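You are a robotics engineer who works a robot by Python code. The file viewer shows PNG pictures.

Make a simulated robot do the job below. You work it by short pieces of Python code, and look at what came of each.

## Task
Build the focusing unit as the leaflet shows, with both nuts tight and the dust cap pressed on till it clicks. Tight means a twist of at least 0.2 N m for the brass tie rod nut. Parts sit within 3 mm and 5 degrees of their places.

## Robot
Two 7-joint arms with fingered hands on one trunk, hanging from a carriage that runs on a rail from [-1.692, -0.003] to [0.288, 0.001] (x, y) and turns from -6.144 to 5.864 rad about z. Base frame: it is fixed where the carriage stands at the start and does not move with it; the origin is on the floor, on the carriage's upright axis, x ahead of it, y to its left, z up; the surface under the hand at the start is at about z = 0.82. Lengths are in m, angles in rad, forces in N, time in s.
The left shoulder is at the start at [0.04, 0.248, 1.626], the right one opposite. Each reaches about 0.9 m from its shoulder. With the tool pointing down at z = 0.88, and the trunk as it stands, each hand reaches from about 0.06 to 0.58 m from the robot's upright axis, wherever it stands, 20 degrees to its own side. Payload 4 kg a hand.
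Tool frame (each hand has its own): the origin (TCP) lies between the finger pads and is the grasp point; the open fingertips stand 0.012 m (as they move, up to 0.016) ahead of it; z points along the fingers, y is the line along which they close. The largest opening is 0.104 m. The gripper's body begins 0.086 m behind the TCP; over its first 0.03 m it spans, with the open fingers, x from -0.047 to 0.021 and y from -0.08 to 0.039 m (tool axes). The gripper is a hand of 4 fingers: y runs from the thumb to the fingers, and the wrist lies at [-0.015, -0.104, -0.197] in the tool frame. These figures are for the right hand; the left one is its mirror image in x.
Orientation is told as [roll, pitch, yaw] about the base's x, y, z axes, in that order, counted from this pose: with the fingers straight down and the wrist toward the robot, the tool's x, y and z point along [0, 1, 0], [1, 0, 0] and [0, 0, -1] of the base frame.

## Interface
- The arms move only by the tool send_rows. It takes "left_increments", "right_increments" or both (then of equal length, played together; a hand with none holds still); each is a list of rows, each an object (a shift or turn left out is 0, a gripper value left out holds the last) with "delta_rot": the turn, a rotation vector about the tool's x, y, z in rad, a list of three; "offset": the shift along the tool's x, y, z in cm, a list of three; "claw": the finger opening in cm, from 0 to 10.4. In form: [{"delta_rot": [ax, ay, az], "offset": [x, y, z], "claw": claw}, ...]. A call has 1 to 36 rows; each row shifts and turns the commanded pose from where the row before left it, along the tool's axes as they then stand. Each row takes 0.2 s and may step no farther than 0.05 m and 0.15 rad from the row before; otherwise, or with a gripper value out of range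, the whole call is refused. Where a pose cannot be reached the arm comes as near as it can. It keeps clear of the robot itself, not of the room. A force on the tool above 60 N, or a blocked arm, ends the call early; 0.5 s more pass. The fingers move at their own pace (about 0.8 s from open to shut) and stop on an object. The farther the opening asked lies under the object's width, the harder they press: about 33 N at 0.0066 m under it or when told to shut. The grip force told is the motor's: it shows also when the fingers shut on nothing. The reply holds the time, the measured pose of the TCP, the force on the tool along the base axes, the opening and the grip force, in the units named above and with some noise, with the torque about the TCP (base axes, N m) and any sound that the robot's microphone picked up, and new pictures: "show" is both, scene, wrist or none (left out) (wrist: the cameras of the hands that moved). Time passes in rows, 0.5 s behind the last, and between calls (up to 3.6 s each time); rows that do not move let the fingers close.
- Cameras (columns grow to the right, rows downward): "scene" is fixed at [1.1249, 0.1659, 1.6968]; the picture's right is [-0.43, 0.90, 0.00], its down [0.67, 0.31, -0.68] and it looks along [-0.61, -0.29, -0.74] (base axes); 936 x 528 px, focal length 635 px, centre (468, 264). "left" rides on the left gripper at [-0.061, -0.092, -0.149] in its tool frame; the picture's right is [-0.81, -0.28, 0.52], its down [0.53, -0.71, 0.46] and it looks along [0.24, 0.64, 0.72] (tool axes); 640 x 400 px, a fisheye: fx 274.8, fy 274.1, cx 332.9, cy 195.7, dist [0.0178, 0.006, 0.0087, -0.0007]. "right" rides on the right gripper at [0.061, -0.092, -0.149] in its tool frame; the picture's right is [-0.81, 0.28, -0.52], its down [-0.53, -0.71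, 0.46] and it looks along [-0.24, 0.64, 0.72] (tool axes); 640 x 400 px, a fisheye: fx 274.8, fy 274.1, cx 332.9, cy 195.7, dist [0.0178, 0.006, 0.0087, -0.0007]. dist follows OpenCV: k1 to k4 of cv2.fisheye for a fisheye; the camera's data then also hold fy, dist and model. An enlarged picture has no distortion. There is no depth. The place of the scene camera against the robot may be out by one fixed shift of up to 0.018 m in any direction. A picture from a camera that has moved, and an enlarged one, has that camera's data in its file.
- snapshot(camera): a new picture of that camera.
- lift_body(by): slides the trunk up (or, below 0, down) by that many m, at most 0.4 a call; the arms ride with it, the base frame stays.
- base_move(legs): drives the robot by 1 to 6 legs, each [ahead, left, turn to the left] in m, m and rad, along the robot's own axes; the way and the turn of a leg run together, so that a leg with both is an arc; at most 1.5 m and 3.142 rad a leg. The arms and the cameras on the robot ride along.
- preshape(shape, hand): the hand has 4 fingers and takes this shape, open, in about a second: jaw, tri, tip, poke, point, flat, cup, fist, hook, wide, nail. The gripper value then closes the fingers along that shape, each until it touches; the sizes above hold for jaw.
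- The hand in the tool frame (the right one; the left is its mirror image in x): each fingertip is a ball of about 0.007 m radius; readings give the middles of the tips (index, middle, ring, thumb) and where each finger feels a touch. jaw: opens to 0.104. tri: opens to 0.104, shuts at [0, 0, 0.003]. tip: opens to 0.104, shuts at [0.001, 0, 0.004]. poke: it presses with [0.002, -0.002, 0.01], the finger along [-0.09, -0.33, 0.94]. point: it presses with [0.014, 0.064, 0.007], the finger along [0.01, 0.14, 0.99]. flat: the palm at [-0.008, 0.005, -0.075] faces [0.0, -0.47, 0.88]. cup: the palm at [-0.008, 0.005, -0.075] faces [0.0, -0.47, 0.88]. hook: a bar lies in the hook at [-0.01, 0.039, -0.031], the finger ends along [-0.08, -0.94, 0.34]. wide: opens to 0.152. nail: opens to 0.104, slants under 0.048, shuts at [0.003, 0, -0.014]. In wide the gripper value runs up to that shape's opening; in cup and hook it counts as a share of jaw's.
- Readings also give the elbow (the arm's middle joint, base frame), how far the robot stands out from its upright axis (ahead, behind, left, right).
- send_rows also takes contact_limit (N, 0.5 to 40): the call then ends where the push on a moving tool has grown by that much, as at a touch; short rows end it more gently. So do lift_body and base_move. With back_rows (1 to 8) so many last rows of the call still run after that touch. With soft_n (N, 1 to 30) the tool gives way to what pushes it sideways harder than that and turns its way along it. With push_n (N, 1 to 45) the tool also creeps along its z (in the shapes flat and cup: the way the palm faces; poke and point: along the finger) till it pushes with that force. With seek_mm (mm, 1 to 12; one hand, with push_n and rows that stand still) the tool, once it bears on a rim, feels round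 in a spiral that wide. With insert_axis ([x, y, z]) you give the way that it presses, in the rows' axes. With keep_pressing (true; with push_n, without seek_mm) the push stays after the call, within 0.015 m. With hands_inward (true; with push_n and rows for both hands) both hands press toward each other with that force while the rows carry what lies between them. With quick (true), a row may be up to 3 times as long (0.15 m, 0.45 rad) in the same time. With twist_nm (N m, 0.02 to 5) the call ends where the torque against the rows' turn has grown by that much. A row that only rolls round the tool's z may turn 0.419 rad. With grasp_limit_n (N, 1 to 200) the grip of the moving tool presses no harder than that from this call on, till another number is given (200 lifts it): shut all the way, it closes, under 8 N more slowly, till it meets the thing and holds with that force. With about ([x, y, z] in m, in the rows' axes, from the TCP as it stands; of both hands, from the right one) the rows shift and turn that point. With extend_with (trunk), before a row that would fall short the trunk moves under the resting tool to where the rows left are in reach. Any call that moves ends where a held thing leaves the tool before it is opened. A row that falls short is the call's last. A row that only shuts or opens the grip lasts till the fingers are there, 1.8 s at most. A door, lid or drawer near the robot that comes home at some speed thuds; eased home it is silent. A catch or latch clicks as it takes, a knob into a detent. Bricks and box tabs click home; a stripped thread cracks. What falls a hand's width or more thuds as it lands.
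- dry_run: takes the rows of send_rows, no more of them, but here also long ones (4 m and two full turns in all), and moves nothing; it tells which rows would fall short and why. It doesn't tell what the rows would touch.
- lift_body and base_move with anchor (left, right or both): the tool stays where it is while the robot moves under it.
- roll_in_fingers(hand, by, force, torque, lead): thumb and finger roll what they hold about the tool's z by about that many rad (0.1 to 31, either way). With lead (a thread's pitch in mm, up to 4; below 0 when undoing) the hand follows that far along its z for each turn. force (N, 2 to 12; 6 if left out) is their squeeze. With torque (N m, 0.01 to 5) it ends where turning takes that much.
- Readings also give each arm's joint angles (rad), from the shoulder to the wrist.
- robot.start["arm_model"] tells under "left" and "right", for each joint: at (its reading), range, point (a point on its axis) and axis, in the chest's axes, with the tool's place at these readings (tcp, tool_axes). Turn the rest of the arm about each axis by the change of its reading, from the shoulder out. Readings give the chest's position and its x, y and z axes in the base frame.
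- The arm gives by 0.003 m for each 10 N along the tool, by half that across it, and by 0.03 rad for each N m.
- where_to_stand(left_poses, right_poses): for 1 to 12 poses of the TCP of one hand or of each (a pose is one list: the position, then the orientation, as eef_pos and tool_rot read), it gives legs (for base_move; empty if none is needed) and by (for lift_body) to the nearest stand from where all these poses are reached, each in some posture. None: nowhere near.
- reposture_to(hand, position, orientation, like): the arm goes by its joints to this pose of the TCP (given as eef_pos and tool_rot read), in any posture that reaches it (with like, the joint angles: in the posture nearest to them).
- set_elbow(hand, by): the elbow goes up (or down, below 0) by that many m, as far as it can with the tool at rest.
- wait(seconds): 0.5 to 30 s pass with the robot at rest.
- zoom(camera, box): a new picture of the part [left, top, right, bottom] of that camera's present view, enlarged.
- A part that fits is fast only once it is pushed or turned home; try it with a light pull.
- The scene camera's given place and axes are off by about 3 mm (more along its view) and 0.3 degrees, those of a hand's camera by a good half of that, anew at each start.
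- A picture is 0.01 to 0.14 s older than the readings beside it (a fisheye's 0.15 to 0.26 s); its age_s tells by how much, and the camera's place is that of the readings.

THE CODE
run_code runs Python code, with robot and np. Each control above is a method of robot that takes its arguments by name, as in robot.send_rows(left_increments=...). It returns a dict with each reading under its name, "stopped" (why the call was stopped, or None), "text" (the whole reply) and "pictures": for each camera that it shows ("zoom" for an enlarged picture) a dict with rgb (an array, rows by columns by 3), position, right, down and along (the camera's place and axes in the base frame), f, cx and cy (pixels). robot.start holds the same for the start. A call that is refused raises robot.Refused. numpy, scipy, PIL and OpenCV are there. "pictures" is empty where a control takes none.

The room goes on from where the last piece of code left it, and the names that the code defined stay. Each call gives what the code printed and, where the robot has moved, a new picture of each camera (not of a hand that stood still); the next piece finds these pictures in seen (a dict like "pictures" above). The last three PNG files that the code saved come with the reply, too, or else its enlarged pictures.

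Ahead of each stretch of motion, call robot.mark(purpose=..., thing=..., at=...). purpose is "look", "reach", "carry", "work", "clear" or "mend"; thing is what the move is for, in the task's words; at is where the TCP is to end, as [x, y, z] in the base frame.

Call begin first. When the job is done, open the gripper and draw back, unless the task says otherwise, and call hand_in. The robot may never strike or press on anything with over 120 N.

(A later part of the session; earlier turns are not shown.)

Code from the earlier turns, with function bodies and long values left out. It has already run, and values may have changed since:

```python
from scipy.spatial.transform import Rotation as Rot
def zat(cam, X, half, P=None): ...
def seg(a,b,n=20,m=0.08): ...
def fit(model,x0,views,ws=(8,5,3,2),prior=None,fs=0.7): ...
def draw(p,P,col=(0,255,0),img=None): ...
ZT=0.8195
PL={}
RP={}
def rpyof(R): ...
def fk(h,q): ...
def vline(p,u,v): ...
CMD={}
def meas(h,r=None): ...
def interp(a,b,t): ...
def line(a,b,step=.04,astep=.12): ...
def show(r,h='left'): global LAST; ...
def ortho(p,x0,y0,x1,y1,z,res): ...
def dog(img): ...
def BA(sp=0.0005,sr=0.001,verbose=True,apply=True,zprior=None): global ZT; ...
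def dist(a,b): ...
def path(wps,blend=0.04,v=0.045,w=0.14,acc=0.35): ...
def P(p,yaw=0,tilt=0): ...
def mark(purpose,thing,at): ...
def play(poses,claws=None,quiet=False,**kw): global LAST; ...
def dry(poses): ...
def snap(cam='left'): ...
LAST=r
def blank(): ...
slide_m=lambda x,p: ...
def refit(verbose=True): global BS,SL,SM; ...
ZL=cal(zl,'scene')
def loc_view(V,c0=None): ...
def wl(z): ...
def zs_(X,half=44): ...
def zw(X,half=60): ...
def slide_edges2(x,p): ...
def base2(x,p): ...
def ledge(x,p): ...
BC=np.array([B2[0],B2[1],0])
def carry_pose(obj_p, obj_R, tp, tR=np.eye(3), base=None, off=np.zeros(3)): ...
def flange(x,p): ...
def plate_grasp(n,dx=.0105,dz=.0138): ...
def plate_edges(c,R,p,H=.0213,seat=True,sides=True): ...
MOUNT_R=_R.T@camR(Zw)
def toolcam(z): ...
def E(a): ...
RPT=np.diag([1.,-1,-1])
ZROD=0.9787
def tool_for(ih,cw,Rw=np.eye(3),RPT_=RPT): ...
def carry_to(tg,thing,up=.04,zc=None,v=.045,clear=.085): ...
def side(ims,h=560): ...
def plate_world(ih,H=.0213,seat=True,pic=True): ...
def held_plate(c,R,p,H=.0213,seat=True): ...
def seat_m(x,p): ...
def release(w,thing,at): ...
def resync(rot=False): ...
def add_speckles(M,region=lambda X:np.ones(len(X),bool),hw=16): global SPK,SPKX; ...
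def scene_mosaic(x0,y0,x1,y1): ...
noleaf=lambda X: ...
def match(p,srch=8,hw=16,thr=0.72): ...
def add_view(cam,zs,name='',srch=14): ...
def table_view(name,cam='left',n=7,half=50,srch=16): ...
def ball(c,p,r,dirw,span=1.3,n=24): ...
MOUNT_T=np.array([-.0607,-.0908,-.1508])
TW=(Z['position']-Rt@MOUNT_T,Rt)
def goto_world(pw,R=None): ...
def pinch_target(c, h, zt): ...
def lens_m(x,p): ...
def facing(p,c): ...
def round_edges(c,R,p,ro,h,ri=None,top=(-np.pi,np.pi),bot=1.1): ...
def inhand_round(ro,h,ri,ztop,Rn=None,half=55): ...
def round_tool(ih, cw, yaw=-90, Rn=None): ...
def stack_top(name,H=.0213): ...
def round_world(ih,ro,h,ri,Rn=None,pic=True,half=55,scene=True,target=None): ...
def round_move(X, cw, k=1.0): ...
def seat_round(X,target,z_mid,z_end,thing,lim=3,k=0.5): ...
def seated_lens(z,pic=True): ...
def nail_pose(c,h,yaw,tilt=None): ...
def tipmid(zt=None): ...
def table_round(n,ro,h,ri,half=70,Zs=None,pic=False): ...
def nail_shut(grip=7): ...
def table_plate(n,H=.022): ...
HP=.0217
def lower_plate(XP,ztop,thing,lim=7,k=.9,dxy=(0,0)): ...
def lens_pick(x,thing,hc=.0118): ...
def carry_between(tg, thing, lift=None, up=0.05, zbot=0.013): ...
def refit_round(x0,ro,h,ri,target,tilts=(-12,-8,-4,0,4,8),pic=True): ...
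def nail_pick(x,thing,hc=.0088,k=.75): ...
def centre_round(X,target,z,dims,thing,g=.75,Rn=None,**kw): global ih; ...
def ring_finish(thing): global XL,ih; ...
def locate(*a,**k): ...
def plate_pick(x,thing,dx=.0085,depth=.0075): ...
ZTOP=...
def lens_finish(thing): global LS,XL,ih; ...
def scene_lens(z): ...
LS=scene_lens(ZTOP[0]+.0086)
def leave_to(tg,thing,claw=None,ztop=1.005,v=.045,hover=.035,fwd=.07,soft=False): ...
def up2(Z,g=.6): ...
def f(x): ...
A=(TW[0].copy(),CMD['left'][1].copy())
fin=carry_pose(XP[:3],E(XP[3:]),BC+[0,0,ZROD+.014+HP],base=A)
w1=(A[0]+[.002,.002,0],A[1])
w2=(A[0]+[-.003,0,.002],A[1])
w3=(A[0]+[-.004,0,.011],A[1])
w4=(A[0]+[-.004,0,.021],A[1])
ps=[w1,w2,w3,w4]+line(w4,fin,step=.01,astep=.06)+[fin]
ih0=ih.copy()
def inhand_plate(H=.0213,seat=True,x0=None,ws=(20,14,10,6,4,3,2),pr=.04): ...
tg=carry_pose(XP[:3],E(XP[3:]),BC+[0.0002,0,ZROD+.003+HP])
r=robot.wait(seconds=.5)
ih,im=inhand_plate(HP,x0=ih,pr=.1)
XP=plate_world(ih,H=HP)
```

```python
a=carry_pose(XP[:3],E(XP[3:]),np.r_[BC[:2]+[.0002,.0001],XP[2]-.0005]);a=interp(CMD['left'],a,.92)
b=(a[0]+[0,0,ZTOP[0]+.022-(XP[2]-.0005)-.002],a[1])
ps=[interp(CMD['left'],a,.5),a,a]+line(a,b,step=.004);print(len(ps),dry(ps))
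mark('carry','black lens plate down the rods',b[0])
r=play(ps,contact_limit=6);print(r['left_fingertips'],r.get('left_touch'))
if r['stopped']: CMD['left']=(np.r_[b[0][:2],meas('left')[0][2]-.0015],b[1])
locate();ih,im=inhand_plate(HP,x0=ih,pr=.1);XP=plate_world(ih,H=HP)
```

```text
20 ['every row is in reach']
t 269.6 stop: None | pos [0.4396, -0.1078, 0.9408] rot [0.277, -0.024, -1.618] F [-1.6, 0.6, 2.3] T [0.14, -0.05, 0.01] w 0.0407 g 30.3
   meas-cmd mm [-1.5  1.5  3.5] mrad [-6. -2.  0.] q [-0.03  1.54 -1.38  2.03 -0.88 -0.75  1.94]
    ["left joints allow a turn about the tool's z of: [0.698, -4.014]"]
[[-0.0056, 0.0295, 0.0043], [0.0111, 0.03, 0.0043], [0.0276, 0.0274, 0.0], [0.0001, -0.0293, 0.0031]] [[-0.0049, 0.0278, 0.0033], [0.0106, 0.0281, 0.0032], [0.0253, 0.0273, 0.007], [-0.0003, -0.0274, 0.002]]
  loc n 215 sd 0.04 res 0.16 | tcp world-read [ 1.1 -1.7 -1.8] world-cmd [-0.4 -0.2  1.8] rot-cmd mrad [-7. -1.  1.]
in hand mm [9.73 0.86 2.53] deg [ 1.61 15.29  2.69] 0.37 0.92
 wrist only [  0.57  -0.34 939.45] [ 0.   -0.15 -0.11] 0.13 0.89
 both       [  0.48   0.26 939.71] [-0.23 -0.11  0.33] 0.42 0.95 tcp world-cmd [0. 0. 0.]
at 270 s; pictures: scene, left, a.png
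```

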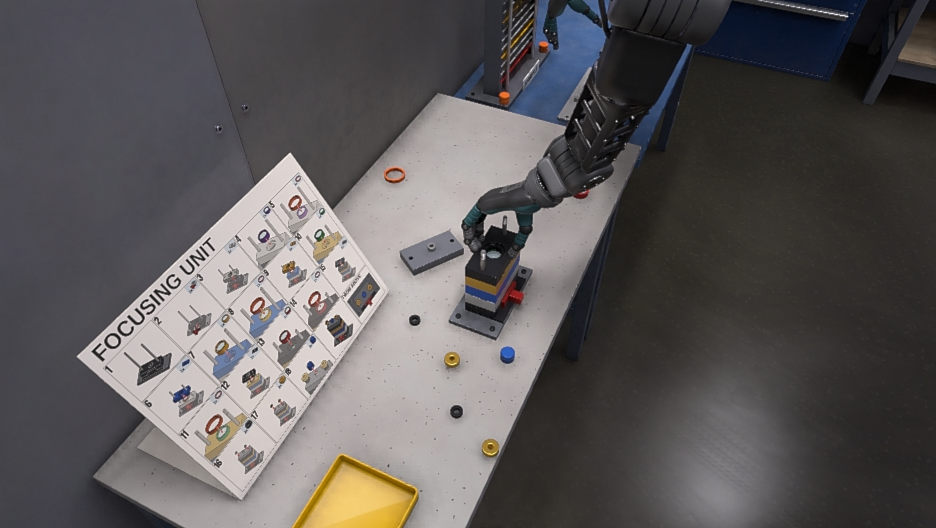

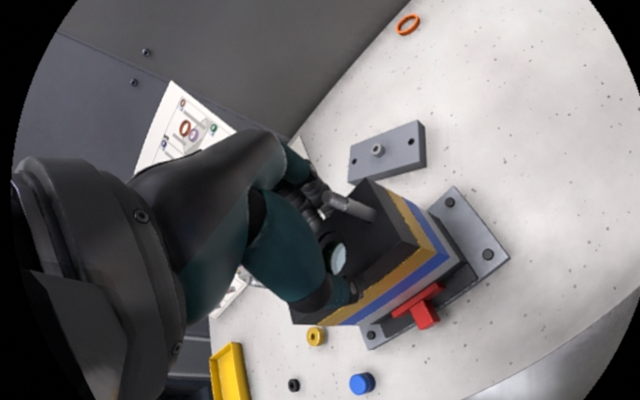

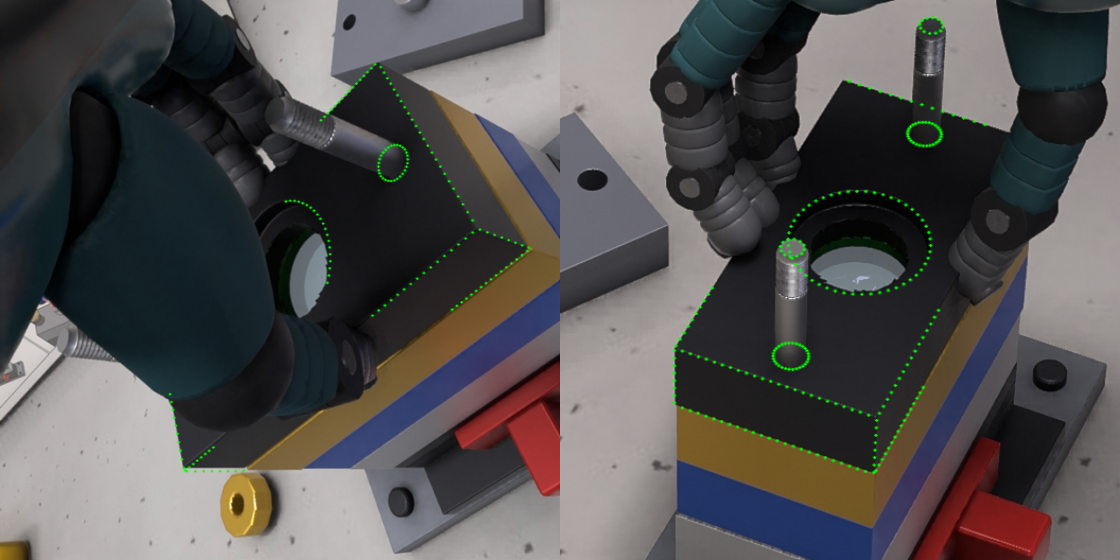

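```python
ZTOP=[.9397];ST2=XP.copy()
release(7.0,'black lens plate',np.r_[CMD['left'][0][:2],1.01])
G=nail_pose(RP['red'][:2]+[.0005,0],.0115,-92)
r=leave_to(G,'red lens',hover=.042,ztop=.995)
r=robot.preshape(shape='nail',hand='left');show(r)
locate();ST=stack_top('black',H=HP)
ST=np.r_[ST[0]+(ZTOP[0]-ST[2])*.85,ST[1]+(ZTOP[0]-ST[2])*.35,ZTOP[0],ST[3]];print(ST-np.r_[BC,0])
xl=table_round('red',.0179,.013,.014,Zs=ZL)
side([up2(zs_(BC+[0,0,.93],36))],500)
```

```text
t 271.4 stop: None | pos [0.4391, -0.11, 0.9419] rot [0.277, -0.023, -1.618] F [-1.2, 0.5, -0.4] T [0.01, -0.03, 0.0] w 0.0709 g 0.0
   meas-cmd mm [-1.6 -0.5  2.9] mrad [ 3. -1. -0.] q [-0.03  1.54 -1.38  2.03 -0.88 -0.75  1.93]
    ["left joints allow a turn about the tool's z of: [0.698, -4.014]"]
14 ['every row is in reach']
t 274.6 stop: None | pos [0.1169, -0.055, 0.8607] rot [0.14, 0.001, -1.605] F [0.1, 0.0, -0.3] T [0.0, 0.03, 0.03] w 0.0708 g 0.3
   meas-cmd mm [-1.2  2.   3. ] mrad [ 1. -0.  1.] q [-0.16  0.78 -1.52  1.87 -0.87 -1.18  1.61]
    ["left joints allow a turn about the tool's z of: [1.92, -2.618]"]
t 275.5 stop: None | pos [0.1173, -0.0555, 0.861] rot [0.14, 0.001, -1.605] F [-0.7, 0.6, -0.2] T [0.0, 0.04, -0.04] w 0.0925 g 0.0
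  loc n 105 sd 0.07 res 0.23 | tcp world-read [ 2.2 -0.7 -3.4] world-cmd [ 1.4  0.9 -0.1] rot-cmd mrad [-0. -1.  0.]
black top [ -0.18  -0.08 939.12] 0.64 0.36 0.92
[0.0003 0.0001 0.9397 0.0112]
  table part red [0.63 0.14 0.4 ] h 12.9 0.11 1.0
at 288 s; pictures: scene, left, a.png
```

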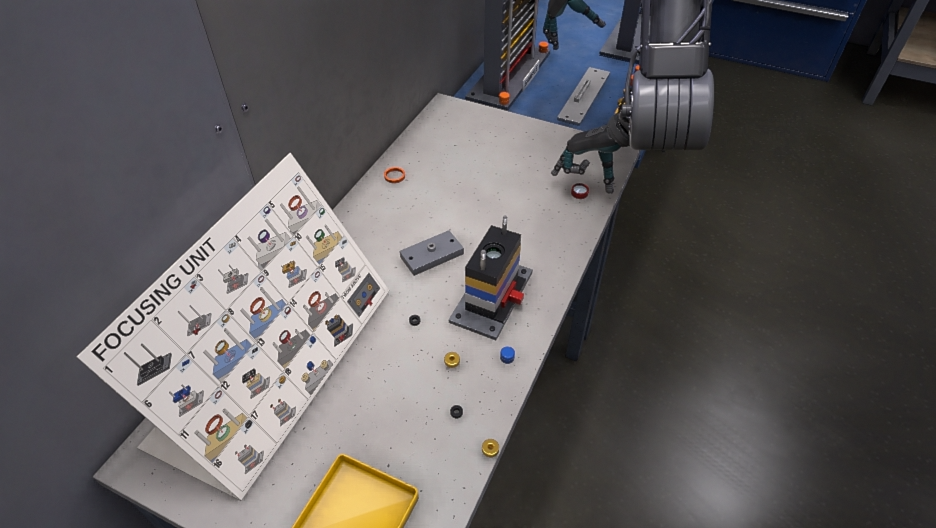

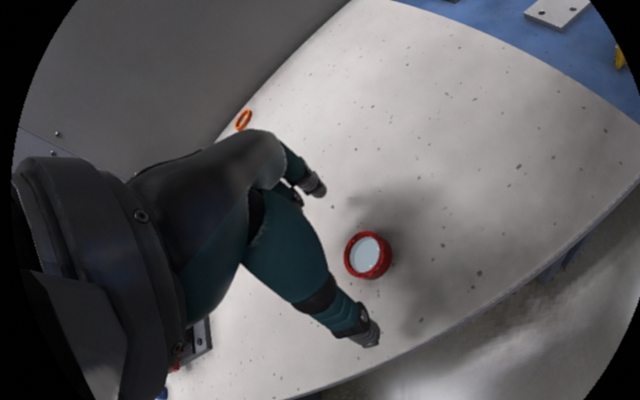

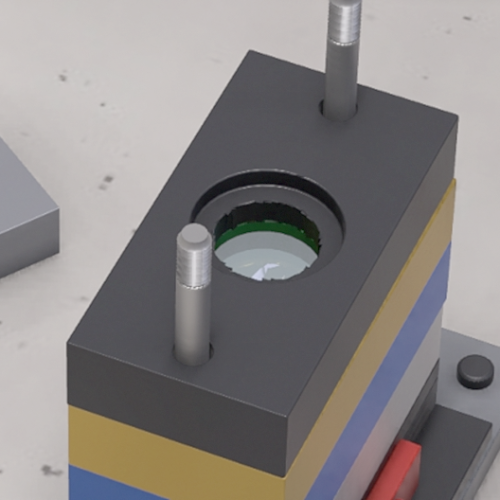

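```python
lens_pick(xl,'red lens')
ih,im=inhand_round(.0179,.013,.014,-.016)
if LAST['left_width']>.027 and np.abs(ih[3:]).max()<.05:
    ih[:3]+=[.0004,.0006,.001]
    tg=round_tool(ih,np.r_[ST[:2]+[.0007,.0003],ZTOP[0]+.013+.0045])
    r=carry_between(tg,'red lens into the black plate')
    locate();XL=round_world(ih,.0179,.013,.014,target=ST)
```

```text
t 291.0 stop: None | pos [0.1164, -0.0559, 0.8167] rot [0.14, 0.001, -1.605] F [0.7, -0.9, 0.8] T [0.01, 0.02, 0.03] w 0.0441 g 0.0
   meas-cmd mm [-1.8  1.   0.7] mrad [1. 0. 0.] q [-0.16  0.7  -1.51  1.71 -0.9  -1.11  1.68]
    ["left joints allow a turn about the tool's z of: [1.745, -2.618]"]
  loc n 68 sd 0.07 res 0.2 | tcp world-read [ 1.8 -0.4 -1. ] world-cmd [-0.   0.6 -0.3] rot-cmd mrad [-1. -1.  0.]
  off mm [ 0.1 -0.7 -0.1]
t 292.4 stop: None | pos [0.1173, -0.0554, 0.8167] rot [0.14, 0.001, -1.605] F [0.6, -0.4, -0.5] T [0.0, 0.04, 0.01] w 0.0303 g 10.1
   meas-cmd mm [-0.9  1.5  0.7] mrad [1. 0. 0.] q [-0.16  0.7  -1.51  1.71 -0.89 -1.11  1.68]
    ["left joints allow a turn about the tool's z of: [1.745, -2.618]"]
[[-0.0018, 0.0211, -0.0141], [0.0082, -0.0038, -0.0521], [0.0251, -0.0073, -0.0602], [-0.0019, -0.0242, -0.0151]]
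in hand mm [ -1.27  -0.44 -16.55] deg [-0.63 -0.23] 0.16 0.98
18 ['every row is in reach'] zc 0.9912
t 296.1 stop: None | pos [0.4513, -0.111, 0.9418] rot [0.131, 0.012, -1.574] F [0.4, -0.4, -1.1] T [-0.01, -0.02, -0.06] w 0.0298 g 10.2
   meas-cmd mm [-2.7 -1.3 -0.1] mrad [ 1.  5. -3.] q [-0.04  1.59 -1.32  1.98 -0.92 -0.56  2.13]
    ["left joints allow a turn about the tool's z of: [0.349, -2.967]"]
  loc n 218 sd 0.04 res 0.18 | tcp world-read [ 1.8 -0.7 -1.1] world-cmd [-0.9 -2.1 -1.2] rot-cmd mrad [ 0.  3. -2.]
  part [ -0.67  -1.41 956.21] tilt [0.1  0.35] 0.16 0.99 from hand [ -0.17  -1.77 956.04]
at 296 s; pictures: scene, left, a.png
```

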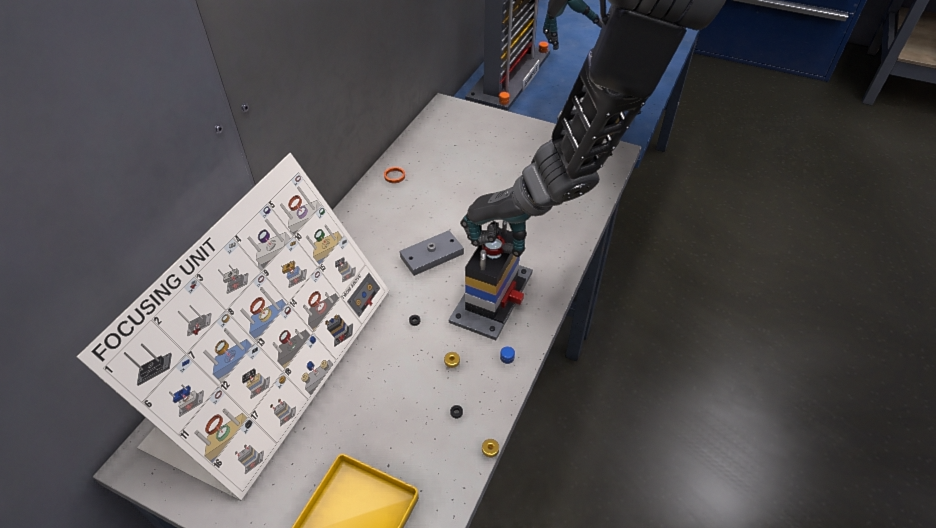

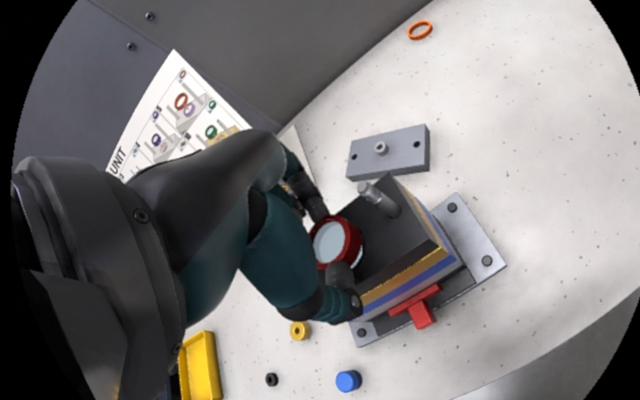

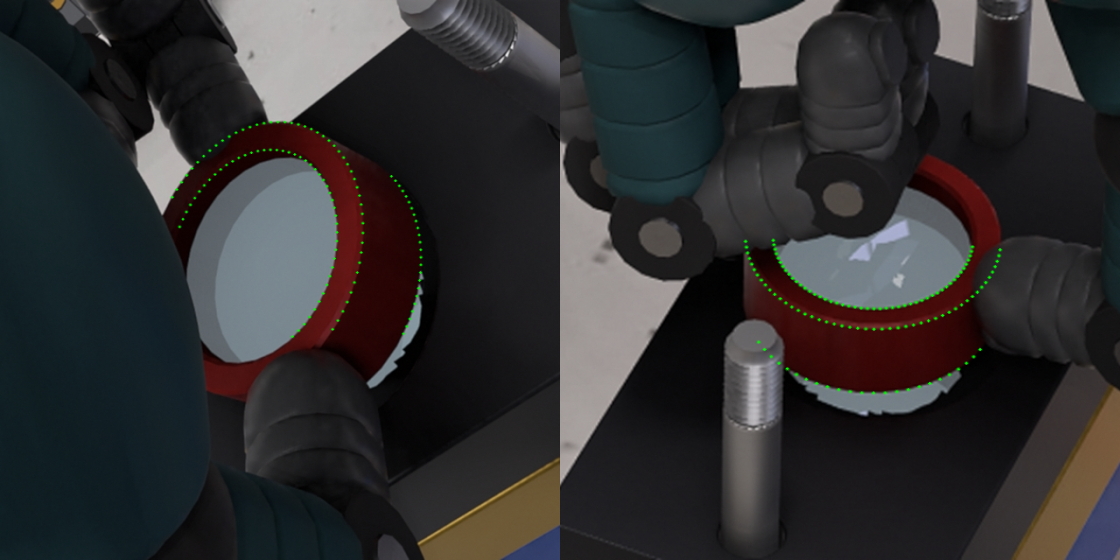

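```python
lens_finish('red lens into the black plate')
```

```text
t 296.8 stop: None | pos [0.4522, -0.1093, 0.9402] rot [0.142, 0.016, -1.574] F [0.4, 0.4, -0.4] T [0.0, 0.0, -0.02] w 0.0298 g 9.9
   meas-cmd mm [-1.4  1.4  1.2] mrad [ 6. -6. -1.] q [-0.04  1.58 -1.32  1.98 -0.91 -0.57  2.12]
    ["left joints allow a turn about the tool's z of: [0.349, -2.967]"]
  loc n 169 sd 0.05 res 0.16 | tcp world-read [ 1.5 -1.3 -0.9] world-cmd [0.1 0.1 0.3] rot-cmd mrad [0. 2. 0.]
  part [  0.18  -0.07 954.55] tilt [-1.82  1.17] 0.28 0.92 from hand [ -0.03  -0.26 954.76]
t 298.6 stop: stopped in row 7 (left hand): the force on the tool changed by as much as was asked; the commanded pose now lies on the row's line, as far along as the tool got | pos [0.4513, -0.1097, 0.9354] rot [0.145, 0.026, -1.574] F [-0.6, -0.5, 2.6] T [-0.04, 0.03, -0.02] w 0.028 g 10.0
   meas-cmd mm [-2.4  0.7  2.9] mrad [ 6. -5. -1.] q [-0.04  1.57 -1.32  1.97 -0.88 -0.56  2.09]
    ["left joints allow a turn about the tool's z of: [0.349, -2.967]", "stopped in row 7 (left hand): the force on the tool changed by as much as was asked; the commanded pose now lies on the row's line, as far along as the tool got"]
  loc n 208 sd 0.05 res 0.14 | tcp world-read [ 2.8 -0.5 -0.6] world-cmd [ 0.4  0.2 -1.6] rot-cmd mrad [ 4. -5.  0.]
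  part [ -0.1    0.11 949.91] tilt [ 1.21 -0.35] 0.23 0.98 from hand [  0.42   0.09 950.04]
t 299.9 stop: None | pos [0.4512, -0.109, 0.9347] rot [0.144, 0.027, -1.575] F [-0.2, 0.2, 0.3] T [0.0, 0.0, -0.03] w 0.0462 g 0.1
   meas-cmd mm [-2.9  1.2 -0.1] mrad [ 3.  1. -2.] q [-0.04  1.57 -1.32  1.97 -0.88 -0.56  2.09]
    ["left joints allow a turn about the tool's z of: [0.349, -2.967]"]
  loc n 206 sd 0.05 res 0.15 | tcp world-read [ 2.9 -1.  -0.2] world-cmd [-0.1  0.2 -0.4] rot-cmd mrad [1. 0. 0.]
  seated [0.05 0.52 0.17] tilt [-0.01 -0.12] 0.2 0.99
at 300 s; pictures: scene, left, a.png
```

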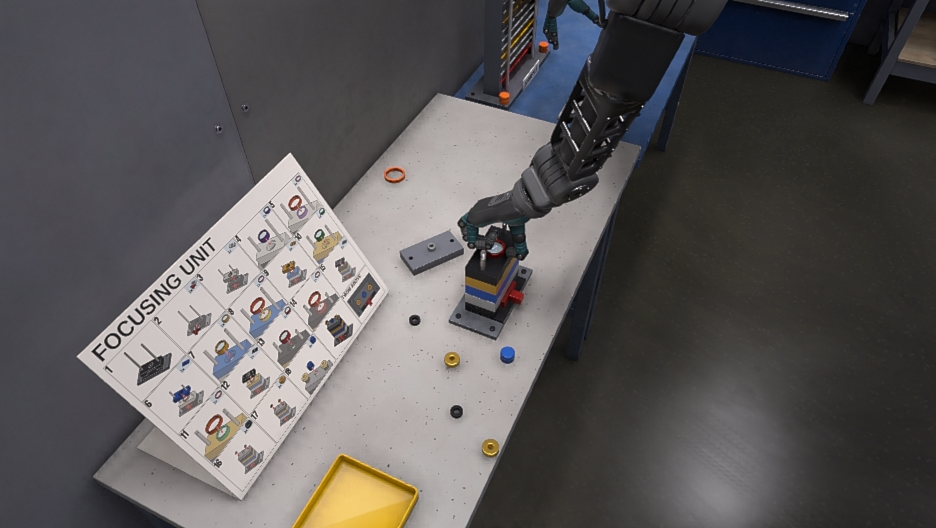

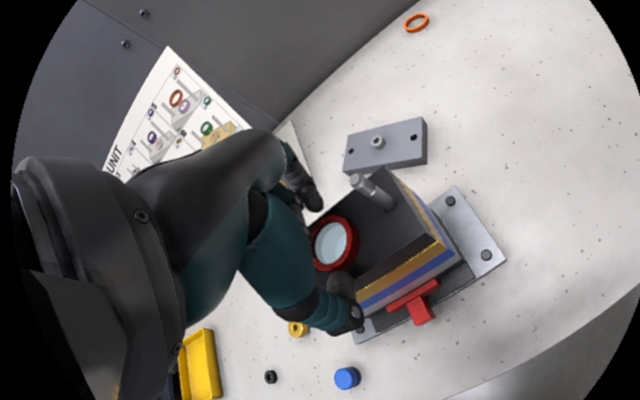

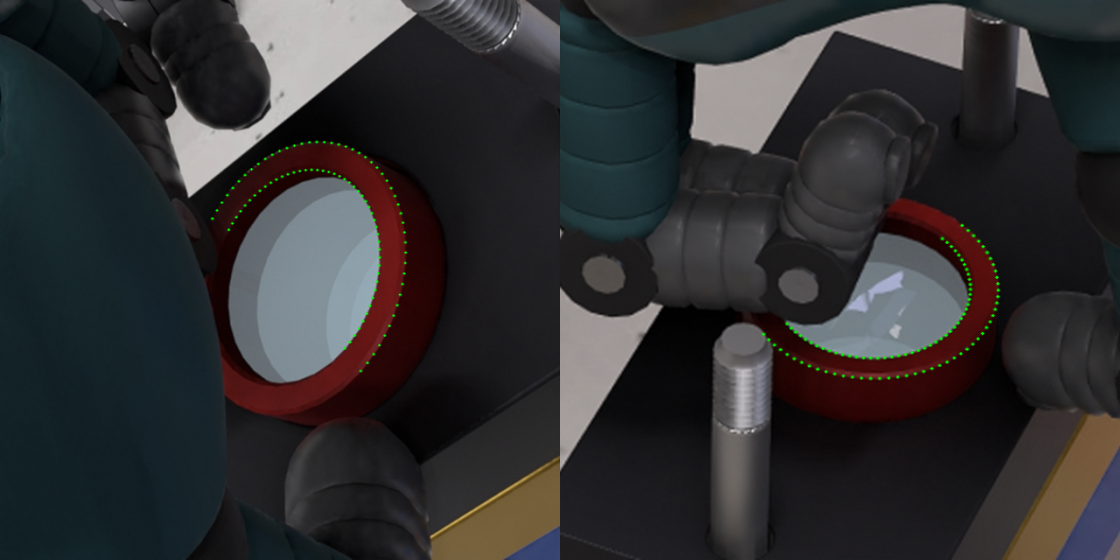

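```python
G=nail_pose(RP['r1'][:2]+[.0005,.0007],.0088,-25,tilt=0)
r=leave_to(G,'orange ring by the wall',claw=4.8,hover=.016,ztop=.985,soft=True);print(r['stands out'],r['left_elbow'])
locate();xr=table_round('r1',.0225,.008,.0185,pic=True);print((tipmid()-np.r_[xr[:2],ZT])*1000)
```

```text
17 ['every row is in reach']
t 303.7 stop: None | pos [0.2282, -0.4323, 0.8315] rot [0.003, -0.001, -0.439] F [0.5, 0.1, 0.3] T [-0.02, 0.01, -0.01] w 0.0487 g 0.2
   meas-cmd mm [-3.   0.6  2.8] mrad [ 2. -2. -3.] q [ 0.38  0.22 -1.03  1.07 -0.19 -1.28  1.92]
    ["left joints allow a turn about the tool's z of: [2.793, -0.873]"]
[0.531, 0.251, 0.377, 0.351] [0.2857, -0.1065, 1.2017]
  loc n 18 sd 0.24 res 0.26 | tcp world-read [ 1.4 -1.2 -3. ] world-cmd [-1.7 -0.6 -0.3] rot-cmd mrad [ 1. -4. -2.]
  table part r1 [0.51 0.32 0.41] h 7.93 0.11 0.99
[-1.7439 -0.2427 24.6653]
at 304 s; pictures: scene, left, a.png
```

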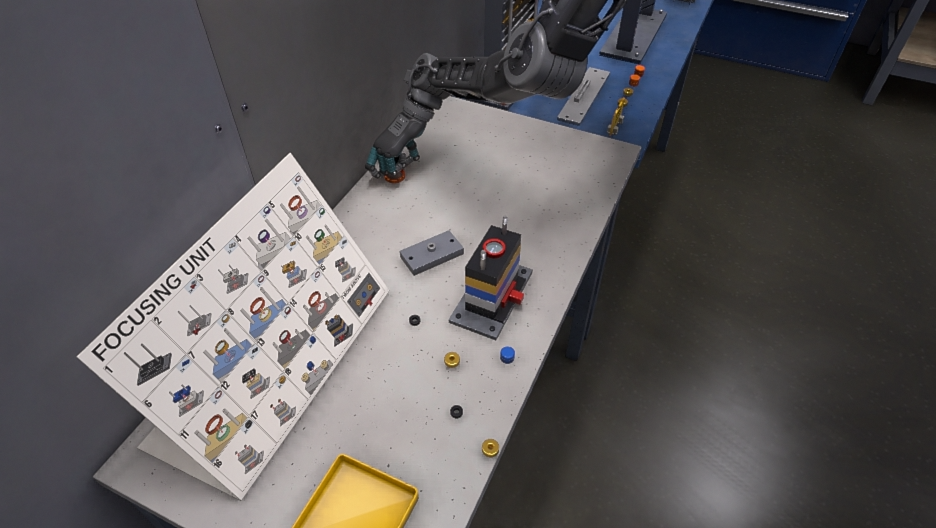

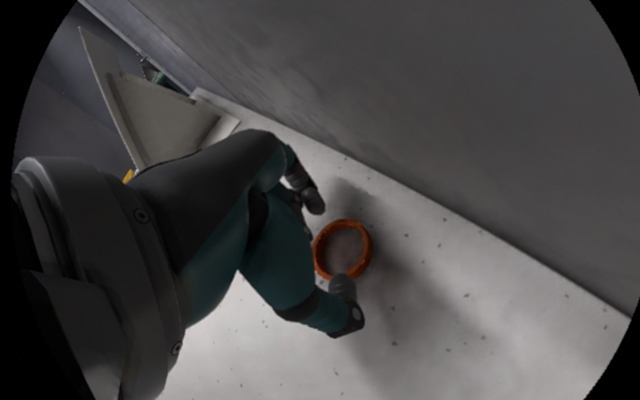

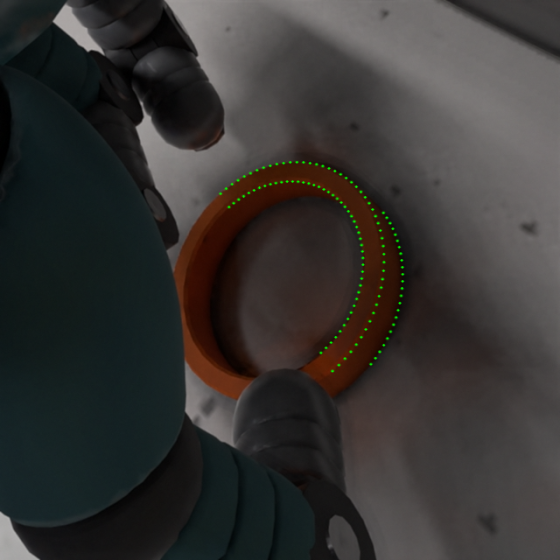

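```python
e=nail_pick(xr,'orange ring by the wall',k=.85)
if np.abs(e[:2]).max()<1.6 and e[2]<10:
    nail_shut();ih,im=inhand_round(.0225,.008,.0185,-.0138,Rn=RPT)
    if LAST['left_width']>.037 and np.abs(ih[3:]).max()<.05:
        ih[:3]+=[.0003,.0003,.0004]
        tg=round_tool(ih,np.r_[LS[:2]+[.0005,0],LS[2]+.0045+.008],yaw=-100,Rn=RPT)
        r=carry_between(tg,'orange ring round the red lens',lift=True,zbot=.008)
        locate();XL=round_world(ih,.0225,.008,.0185,target=LS,Rn=RPT)
    else: side([im])
```

```text
t 306.1 stop: stopped in row 9 (left hand): the force on the tool changed by as much as was asked; the commanded pose now lies on the row's line, as far along as the tool got | pos [0.2314, -0.4334, 0.814] rot [0.003, -0.003, -0.441] F [-0.1, 0.9, 1.0] T [0.02, 0.03, -0.01] w 0.0484 g 0.1
   meas-cmd mm [ 0.4 -0.1  3.4] mrad [ 0.  0. -3.] q [ 0.39  0.19 -1.04  0.98 -0.2  -1.23  1.94]
    ["left joints allow a turn about the tool's z of: [2.618, -0.698]", "stopped in row 9 (left hand): the force on the tool changed by as much as was asked; the commanded pose now lies on the row's line, as far along as the tool got"]
  loc n 16 sd 0.28 res 0.28 | tcp world-read [ 0.8  0.3 -1.5] world-cmd [ 1.2  0.3 -3. ] rot-cmd mrad [ 1.  2. -1.]
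  tips off [0.9 0.2 8.7]
t 307.5 stop: None | pos [0.2307, -0.4315, 0.8129] rot [0.001, -0.001, -0.441] F [0.5, 1.4, 3.0] T [0.01, 0.02, 0.02] w 0.0404 g 6.7
   meas-cmd mm [-1.5  1.6  0.4] mrad [-2.  1. -1.] q [ 0.39  0.19 -1.04  0.97 -0.2  -1.23  1.94]
    ["left joints allow a turn about the tool's z of: [2.618, -0.698]"]
[[-0.002, 0.0262, -0.0148], [0.0089, -0.0034, -0.0555], [0.025, -0.0073, -0.0634], [-0.0004, -0.0282, -0.0149]]
in hand mm [ -1.83   0.41 -15.05] deg [-0.22  0.3 ] 0.19 1.0
21 ['every row is in reach'] zc 0.9871
t 311.8 stop: None | pos [0.4513, -0.1085, 0.9446] rot [0.006, 0.006, -1.749] F [0.7, -0.2, 0.3] T [0.01, -0.02, 0.01] w 0.0401 g 7.3
   meas-cmd mm [-1.3  0.8 -1.6] mrad [ 2. -1. -4.] q [-0.08  1.62 -1.26  1.89 -1.48 -0.37  2.64]
    ["left joints allow a turn about the tool's z of: [0.0, -3.142]"]
  loc n 305 sd 0.04 res 0.19 | tcp world-read [ 2.3 -1.1 -1. ] world-cmd [ 1.  -0.3 -2.6] rot-cmd mrad [ 1. -1. -2.]
  part [  1.19  -0.33 957.99] tilt [-0.56 -0.63] 0.25 0.99 from hand [  1.53  -0.32 958.25]
at 312 s; pictures: scene, left, a.png
```

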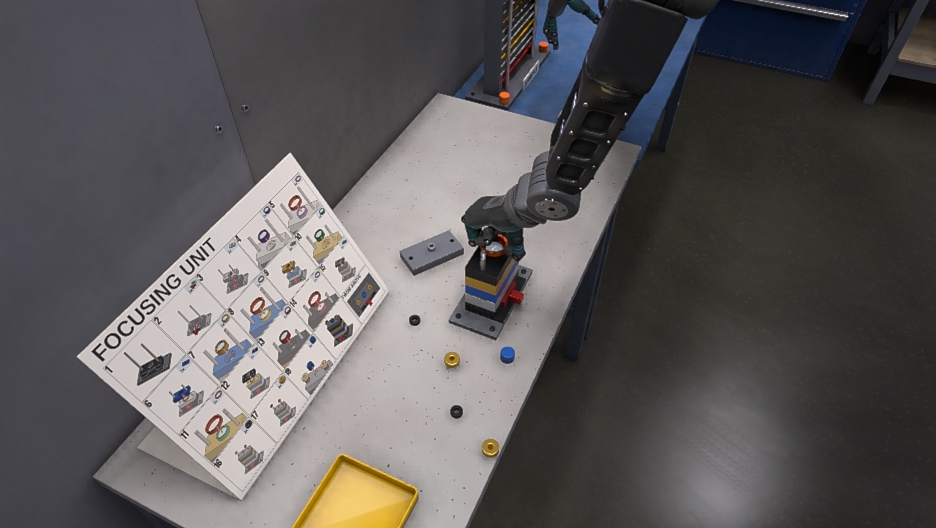

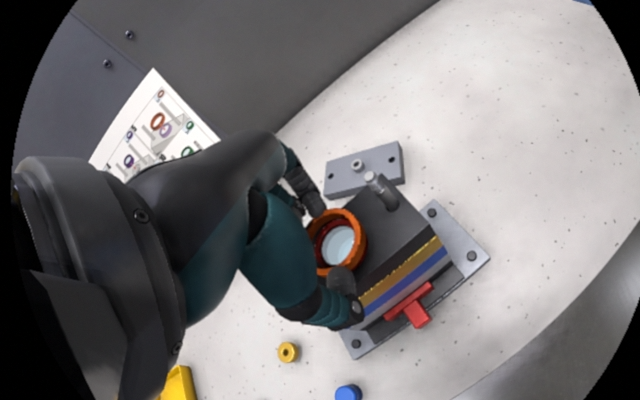

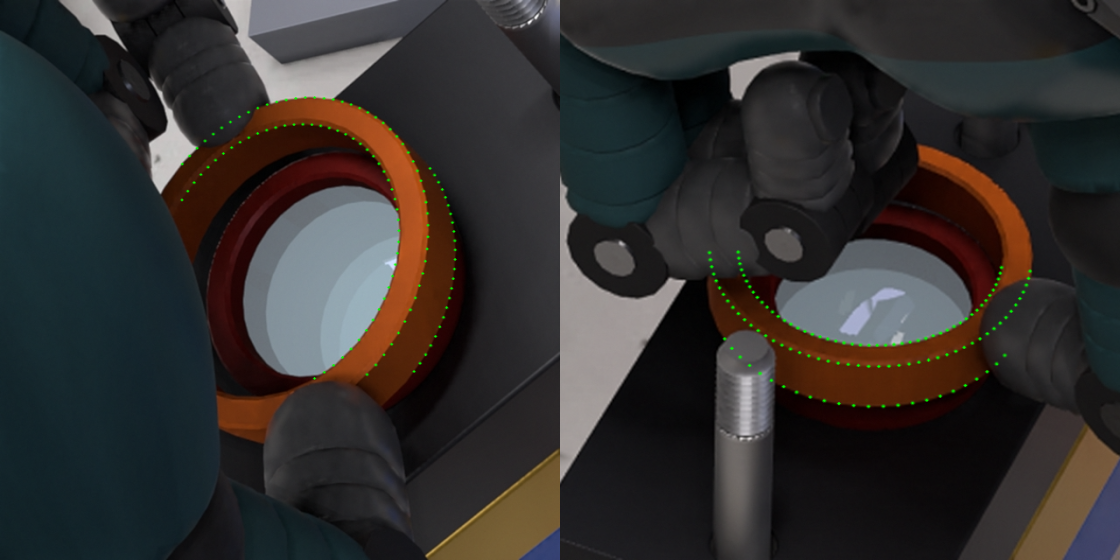

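```python
RPL=RPT;TILT=0
ring_finish('orange ring round the red lens')
```

```text
t 312.9 stop: None | pos [0.4513, -0.1094, 0.9455] rot [-0.002, 0.01, -1.751] F [-0.5, -0.4, 0.7] T [0.0, 0.01, 0.05] w 0.0379 g 7.1
   meas-cmd mm [-1.4 -0.1  1.7] mrad [ 1.  1. -3.] q [-0.08  1.62 -1.25  1.89 -1.5  -0.36  2.66]
    ["left joints allow a turn about the tool's z of: [0.0, -3.142]"]
  loc n 262 sd 0.05 res 0.15 | tcp world-read [ 1.7 -0.  -2. ] world-cmd [ 0.3 -0.2 -0.3] rot-cmd mrad [-1.  6.  0.]
  part [  1.06  -1.41 957.44] tilt [ 1.97 -1.87] 0.22 0.97 from hand [  0.67  -0.23 957.87]
still off
at 313 s; pictures: scene, a.png
```

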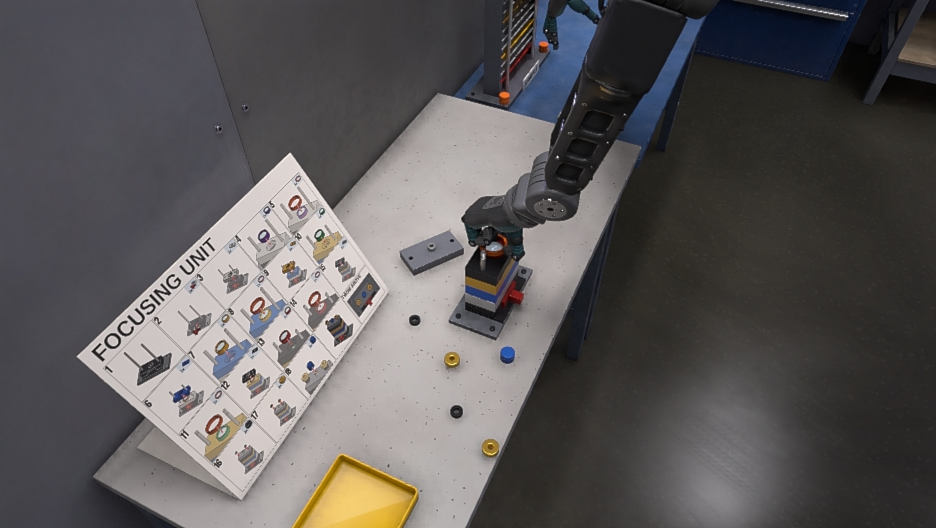

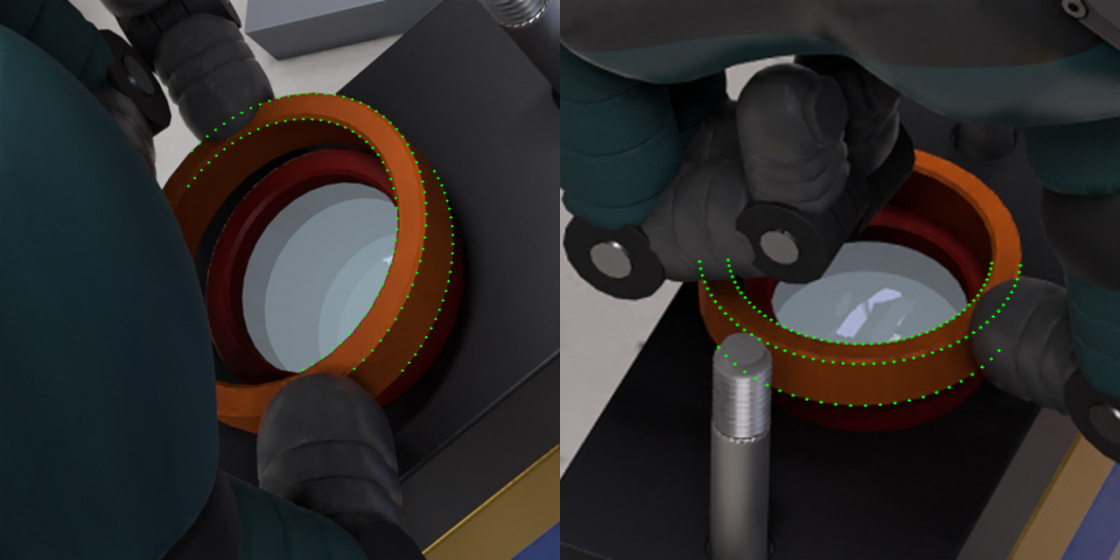

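```python
ih=np.r_[TW[1].T@(XL[:3]-TW[0]),ih[3:]]
t=XL[:2]+.9*(LS[:2]-XL[:2])
seat_round(XL,t,XL[2]+.0003,ZTOP[0]+.008-.0015,'orange ring round the red lens',k=.6)
locate();XL=round_world(ih,.0225,.008,.0185,target=LS);print(LAST['left_fingertips'],LAST.get('left_touch'))
```

```text
t 315.3 stop: stopped in row 9 (left hand): the force on the tool changed by as much as was asked; the commanded pose now lies on the row's line, as far along as the tool got | pos [0.4491, -0.1079, 0.9353] rot [-0.016, -0.014, -1.752] F [-0.9, -0.4, -0.4] T [0.02, 0.02, 0.05] w 0.0398 g 6.9
   meas-cmd mm [-2.6  0.6  3.1] mrad [ 2. -6. -4.] q [-0.09  1.58 -1.26  1.85 -1.6  -0.38  2.76]
    ["left joints allow a turn about the tool's z of: [0.175, -3.316]", "stopped in row 9 (left hand): the force on the tool changed by as much as was asked; the commanded pose now lies on the row's line, as far along as the tool got"]
  loc n 279 sd 0.04 res 0.16 | tcp world-read [ 2.2 -0.8 -1.4] world-cmd [-0.5 -0.2 -2.4] rot-cmd mrad [ 1. -3. -1.]
  part [ -0.65   0.36 948.43] tilt [-0.16  0.14] 0.23 0.95 from hand [ -0.41  -0.35 947.92]
[[-0.0015, 0.0268, -0.0137], [0.0101, -0.0017, -0.0586], [0.0257, -0.0039, -0.0649], [-0.0009, -0.027, -0.0148]] [[-0.0017, 0.0214, -0.0131], None, None, [0.0009, -0.0208, -0.0125]]
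at 315 s; pictures: scene, left, a.png
```

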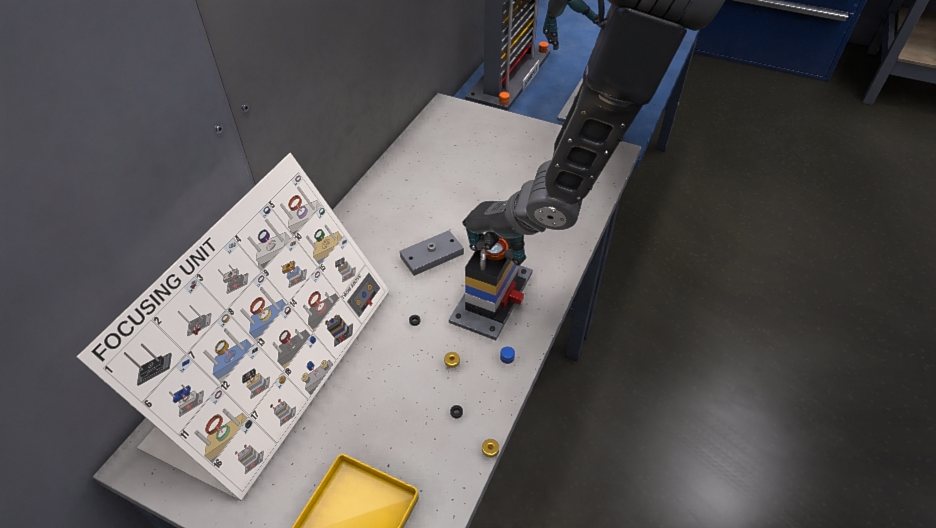

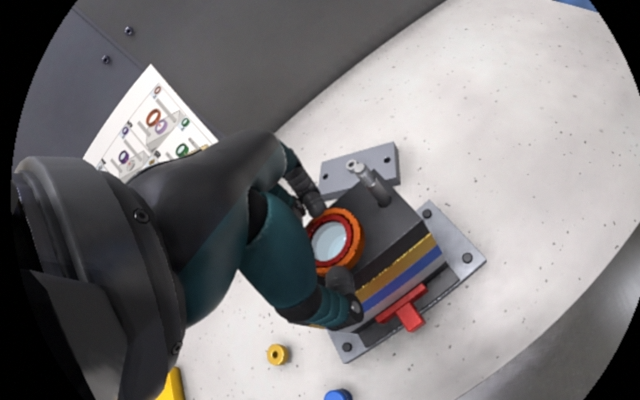

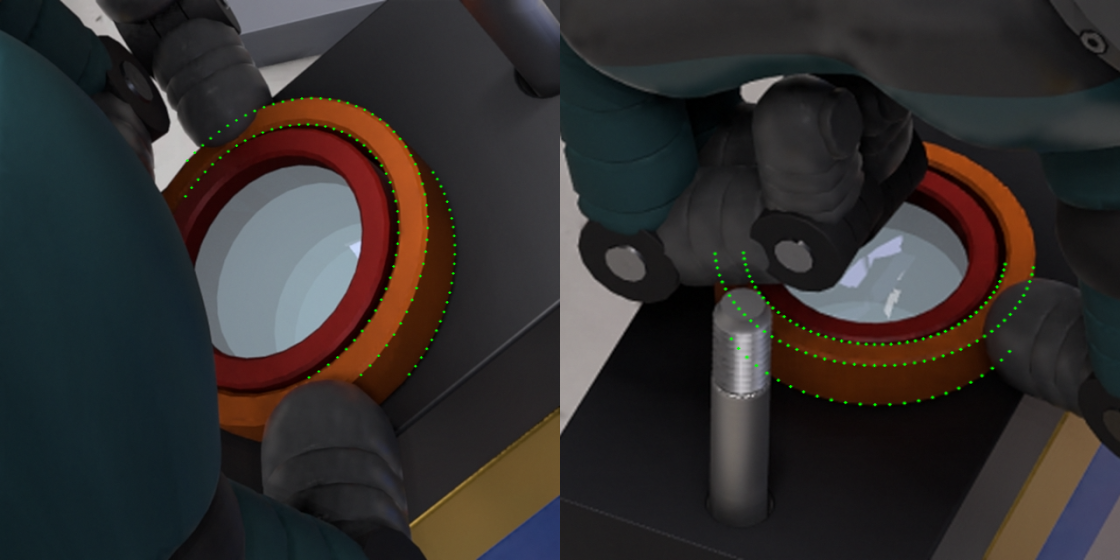

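```python
release(4.8,'orange ring',CMD['left'][0]+[0,0,.05])
HC=.0177
def cover_grasp(x,ztop):
    R=P([0,0,0],np.degrees(x[2])-90+.5,6)[1]
    return np.r_[x[:2],ztop]-R@[.003,0,-.0040],R
G=cover_grasp(np.r_[PL['cover'][:2]+[.0005,.0002],PL['cover'][2]],ZT+.0181)
cam=G[0]+G[1]@MOUNT_T;print('camera',cam,'to rod A',np.linalg.norm(cam[:2]-(BC[:2]-[.044,0])))
r=leave_to(G,'cover plate',hover=.04,ztop=.985,soft=True,fwd=.05)
r=robot.preshape(shape='jaw',hand='left');show(r)
locate();xb=table_plate('cover',H=.018)
side([zs_(BC+[0,-.02,.97],45)['rgb']],560)
```

```text
t 316.4 stop: None | pos [0.4488, -0.1086, 0.9366] rot [-0.016, -0.014, -1.752] F [-0.7, -0.9, 2.2] T [0.08, -0.04, -0.01] w 0.0444 g 0.1
   meas-cmd mm [-2.5  0.1  2.7] mrad [ 1. -2. -3.] q [-0.09  1.59 -1.26  1.85 -1.6  -0.38  2.76]
    ["left joints allow a turn about the tool's z of: [0.175, -3.316]"]
camera [ 0.3889 -0.1353  0.9754] to rod A 0.030168963220312695
12 ['every row is in reach']
t 319.5 stop: None | pos [0.3994, -0.2525, 0.8733] rot [0.105, -0.002, -2.149] F [0.2, 0.1, -0.2] T [0.0, 0.0, 0.0] w 0.0481 g 0.0
   meas-cmd mm [-3.3  0.5  1.5] mrad [-2.  1.  3.] q [ 0.32  1.21 -1.35  1.58 -0.48  0.02  1.24]
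    ["left joints allow a turn about the tool's z of: [4.538, -4.538]"]
t 320.4 stop: None | pos [0.3996, -0.2524, 0.8734] rot [0.105, -0.002, -2.149] F [-0.2, -0.3, -0.1] T [-0.01, 0.01, 0.01] w 0.0978 g 0.0
  loc n 185 sd 0.04 res 0.18 | tcp world-read [ 2.8 -0.3 -1.7] world-cmd [-0.3  0.3 -0. ] rot-cmd mrad [-3.  2.  4.]
  table plate [ 0.44  0.18 18.05] 0.13 0.21 1.0
at 320 s; pictures: scene, left, a.png
```

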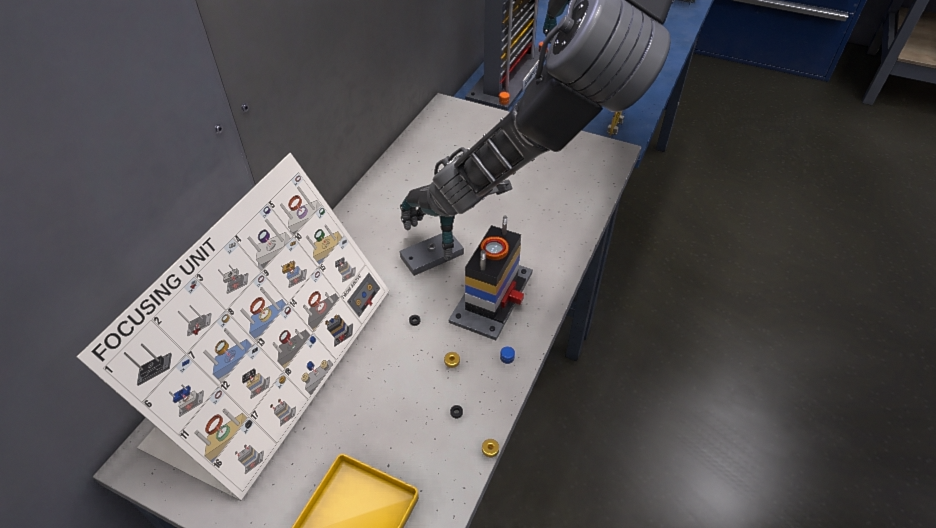

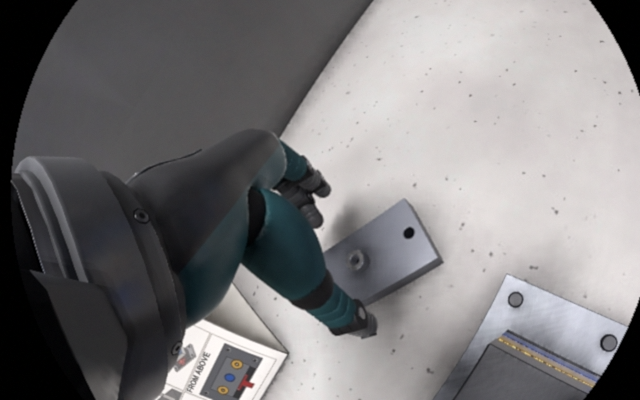

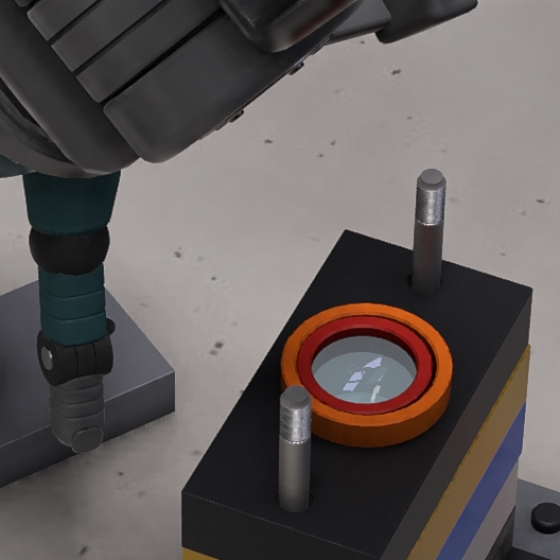

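```python
def cam_box(pose,hw=.011,L=.032):
    o=pose[0]+pose[1]@MOUNT_T;R=pose[1]@MOUNT_R;return o,R,np.array([-hw,-hw,-L]),np.array([hw,hw,.003])
def cam_clear(pose):
    o,R,lo,hi=cam_box(pose);best=1
    for z in np.arange(.94,ZROD+1e-4,.002).tolist()+[ZROD]:
        q=R.T@(BC+[-.044,0,z]-o);best=min(best,np.linalg.norm(q-np.clip(q,lo,hi))-.004)
    return best
def cover_grasp(x,tilt,dyaw,dx=.003):
    R=P([0,0,0],np.degrees(x[3])-90+dyaw,tilt)[1];p=x[:3]-R@[dx,0,-.004]
    low=min((p+R@t)[2] for t in ([-.006,.033,.0045],[.011,.033,.004],[.028,.033,0],[0,-.033,.0028]))-.007
    p[2]+=ZT+.0022-low;return p,R
for tilt in (6,8,10):
    print(tilt,[(dy,round(cam_clear(cover_grasp(xb,tilt,dy))*1000,1)) for dy in (0,2,4)])
Zs=zs_(TW[0]+TW[1]@MOUNT_T,22);o,R,lo,hi=cam_box(TW)
cs=[o+R@np.array([x,y,z]) for x in (lo[0],hi[0]) for y in (lo[1],hi[1]) for z in (lo[2],hi[2])]
pts=np.vstack([seg(cs[i],cs[j],12,0)[0] for i in range(8) for j in range(i) if bin(i^j).count('1')==1])
side([draw(Zs,pts,img=up2(Zs))],450)
```

```text
6 [(0, np.float64(5.0)), (2, np.float64(9.3)), (4, np.float64(13.6))]
8 [(0, np.float64(6.9)), (2, np.float64(11.3)), (4, np.float64(15.7))]
10 [(0, np.float64(8.9)), (2, np.float64(13.4)), (4, np.float64(17.8))]
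at 320 s; pictures: a.png
```

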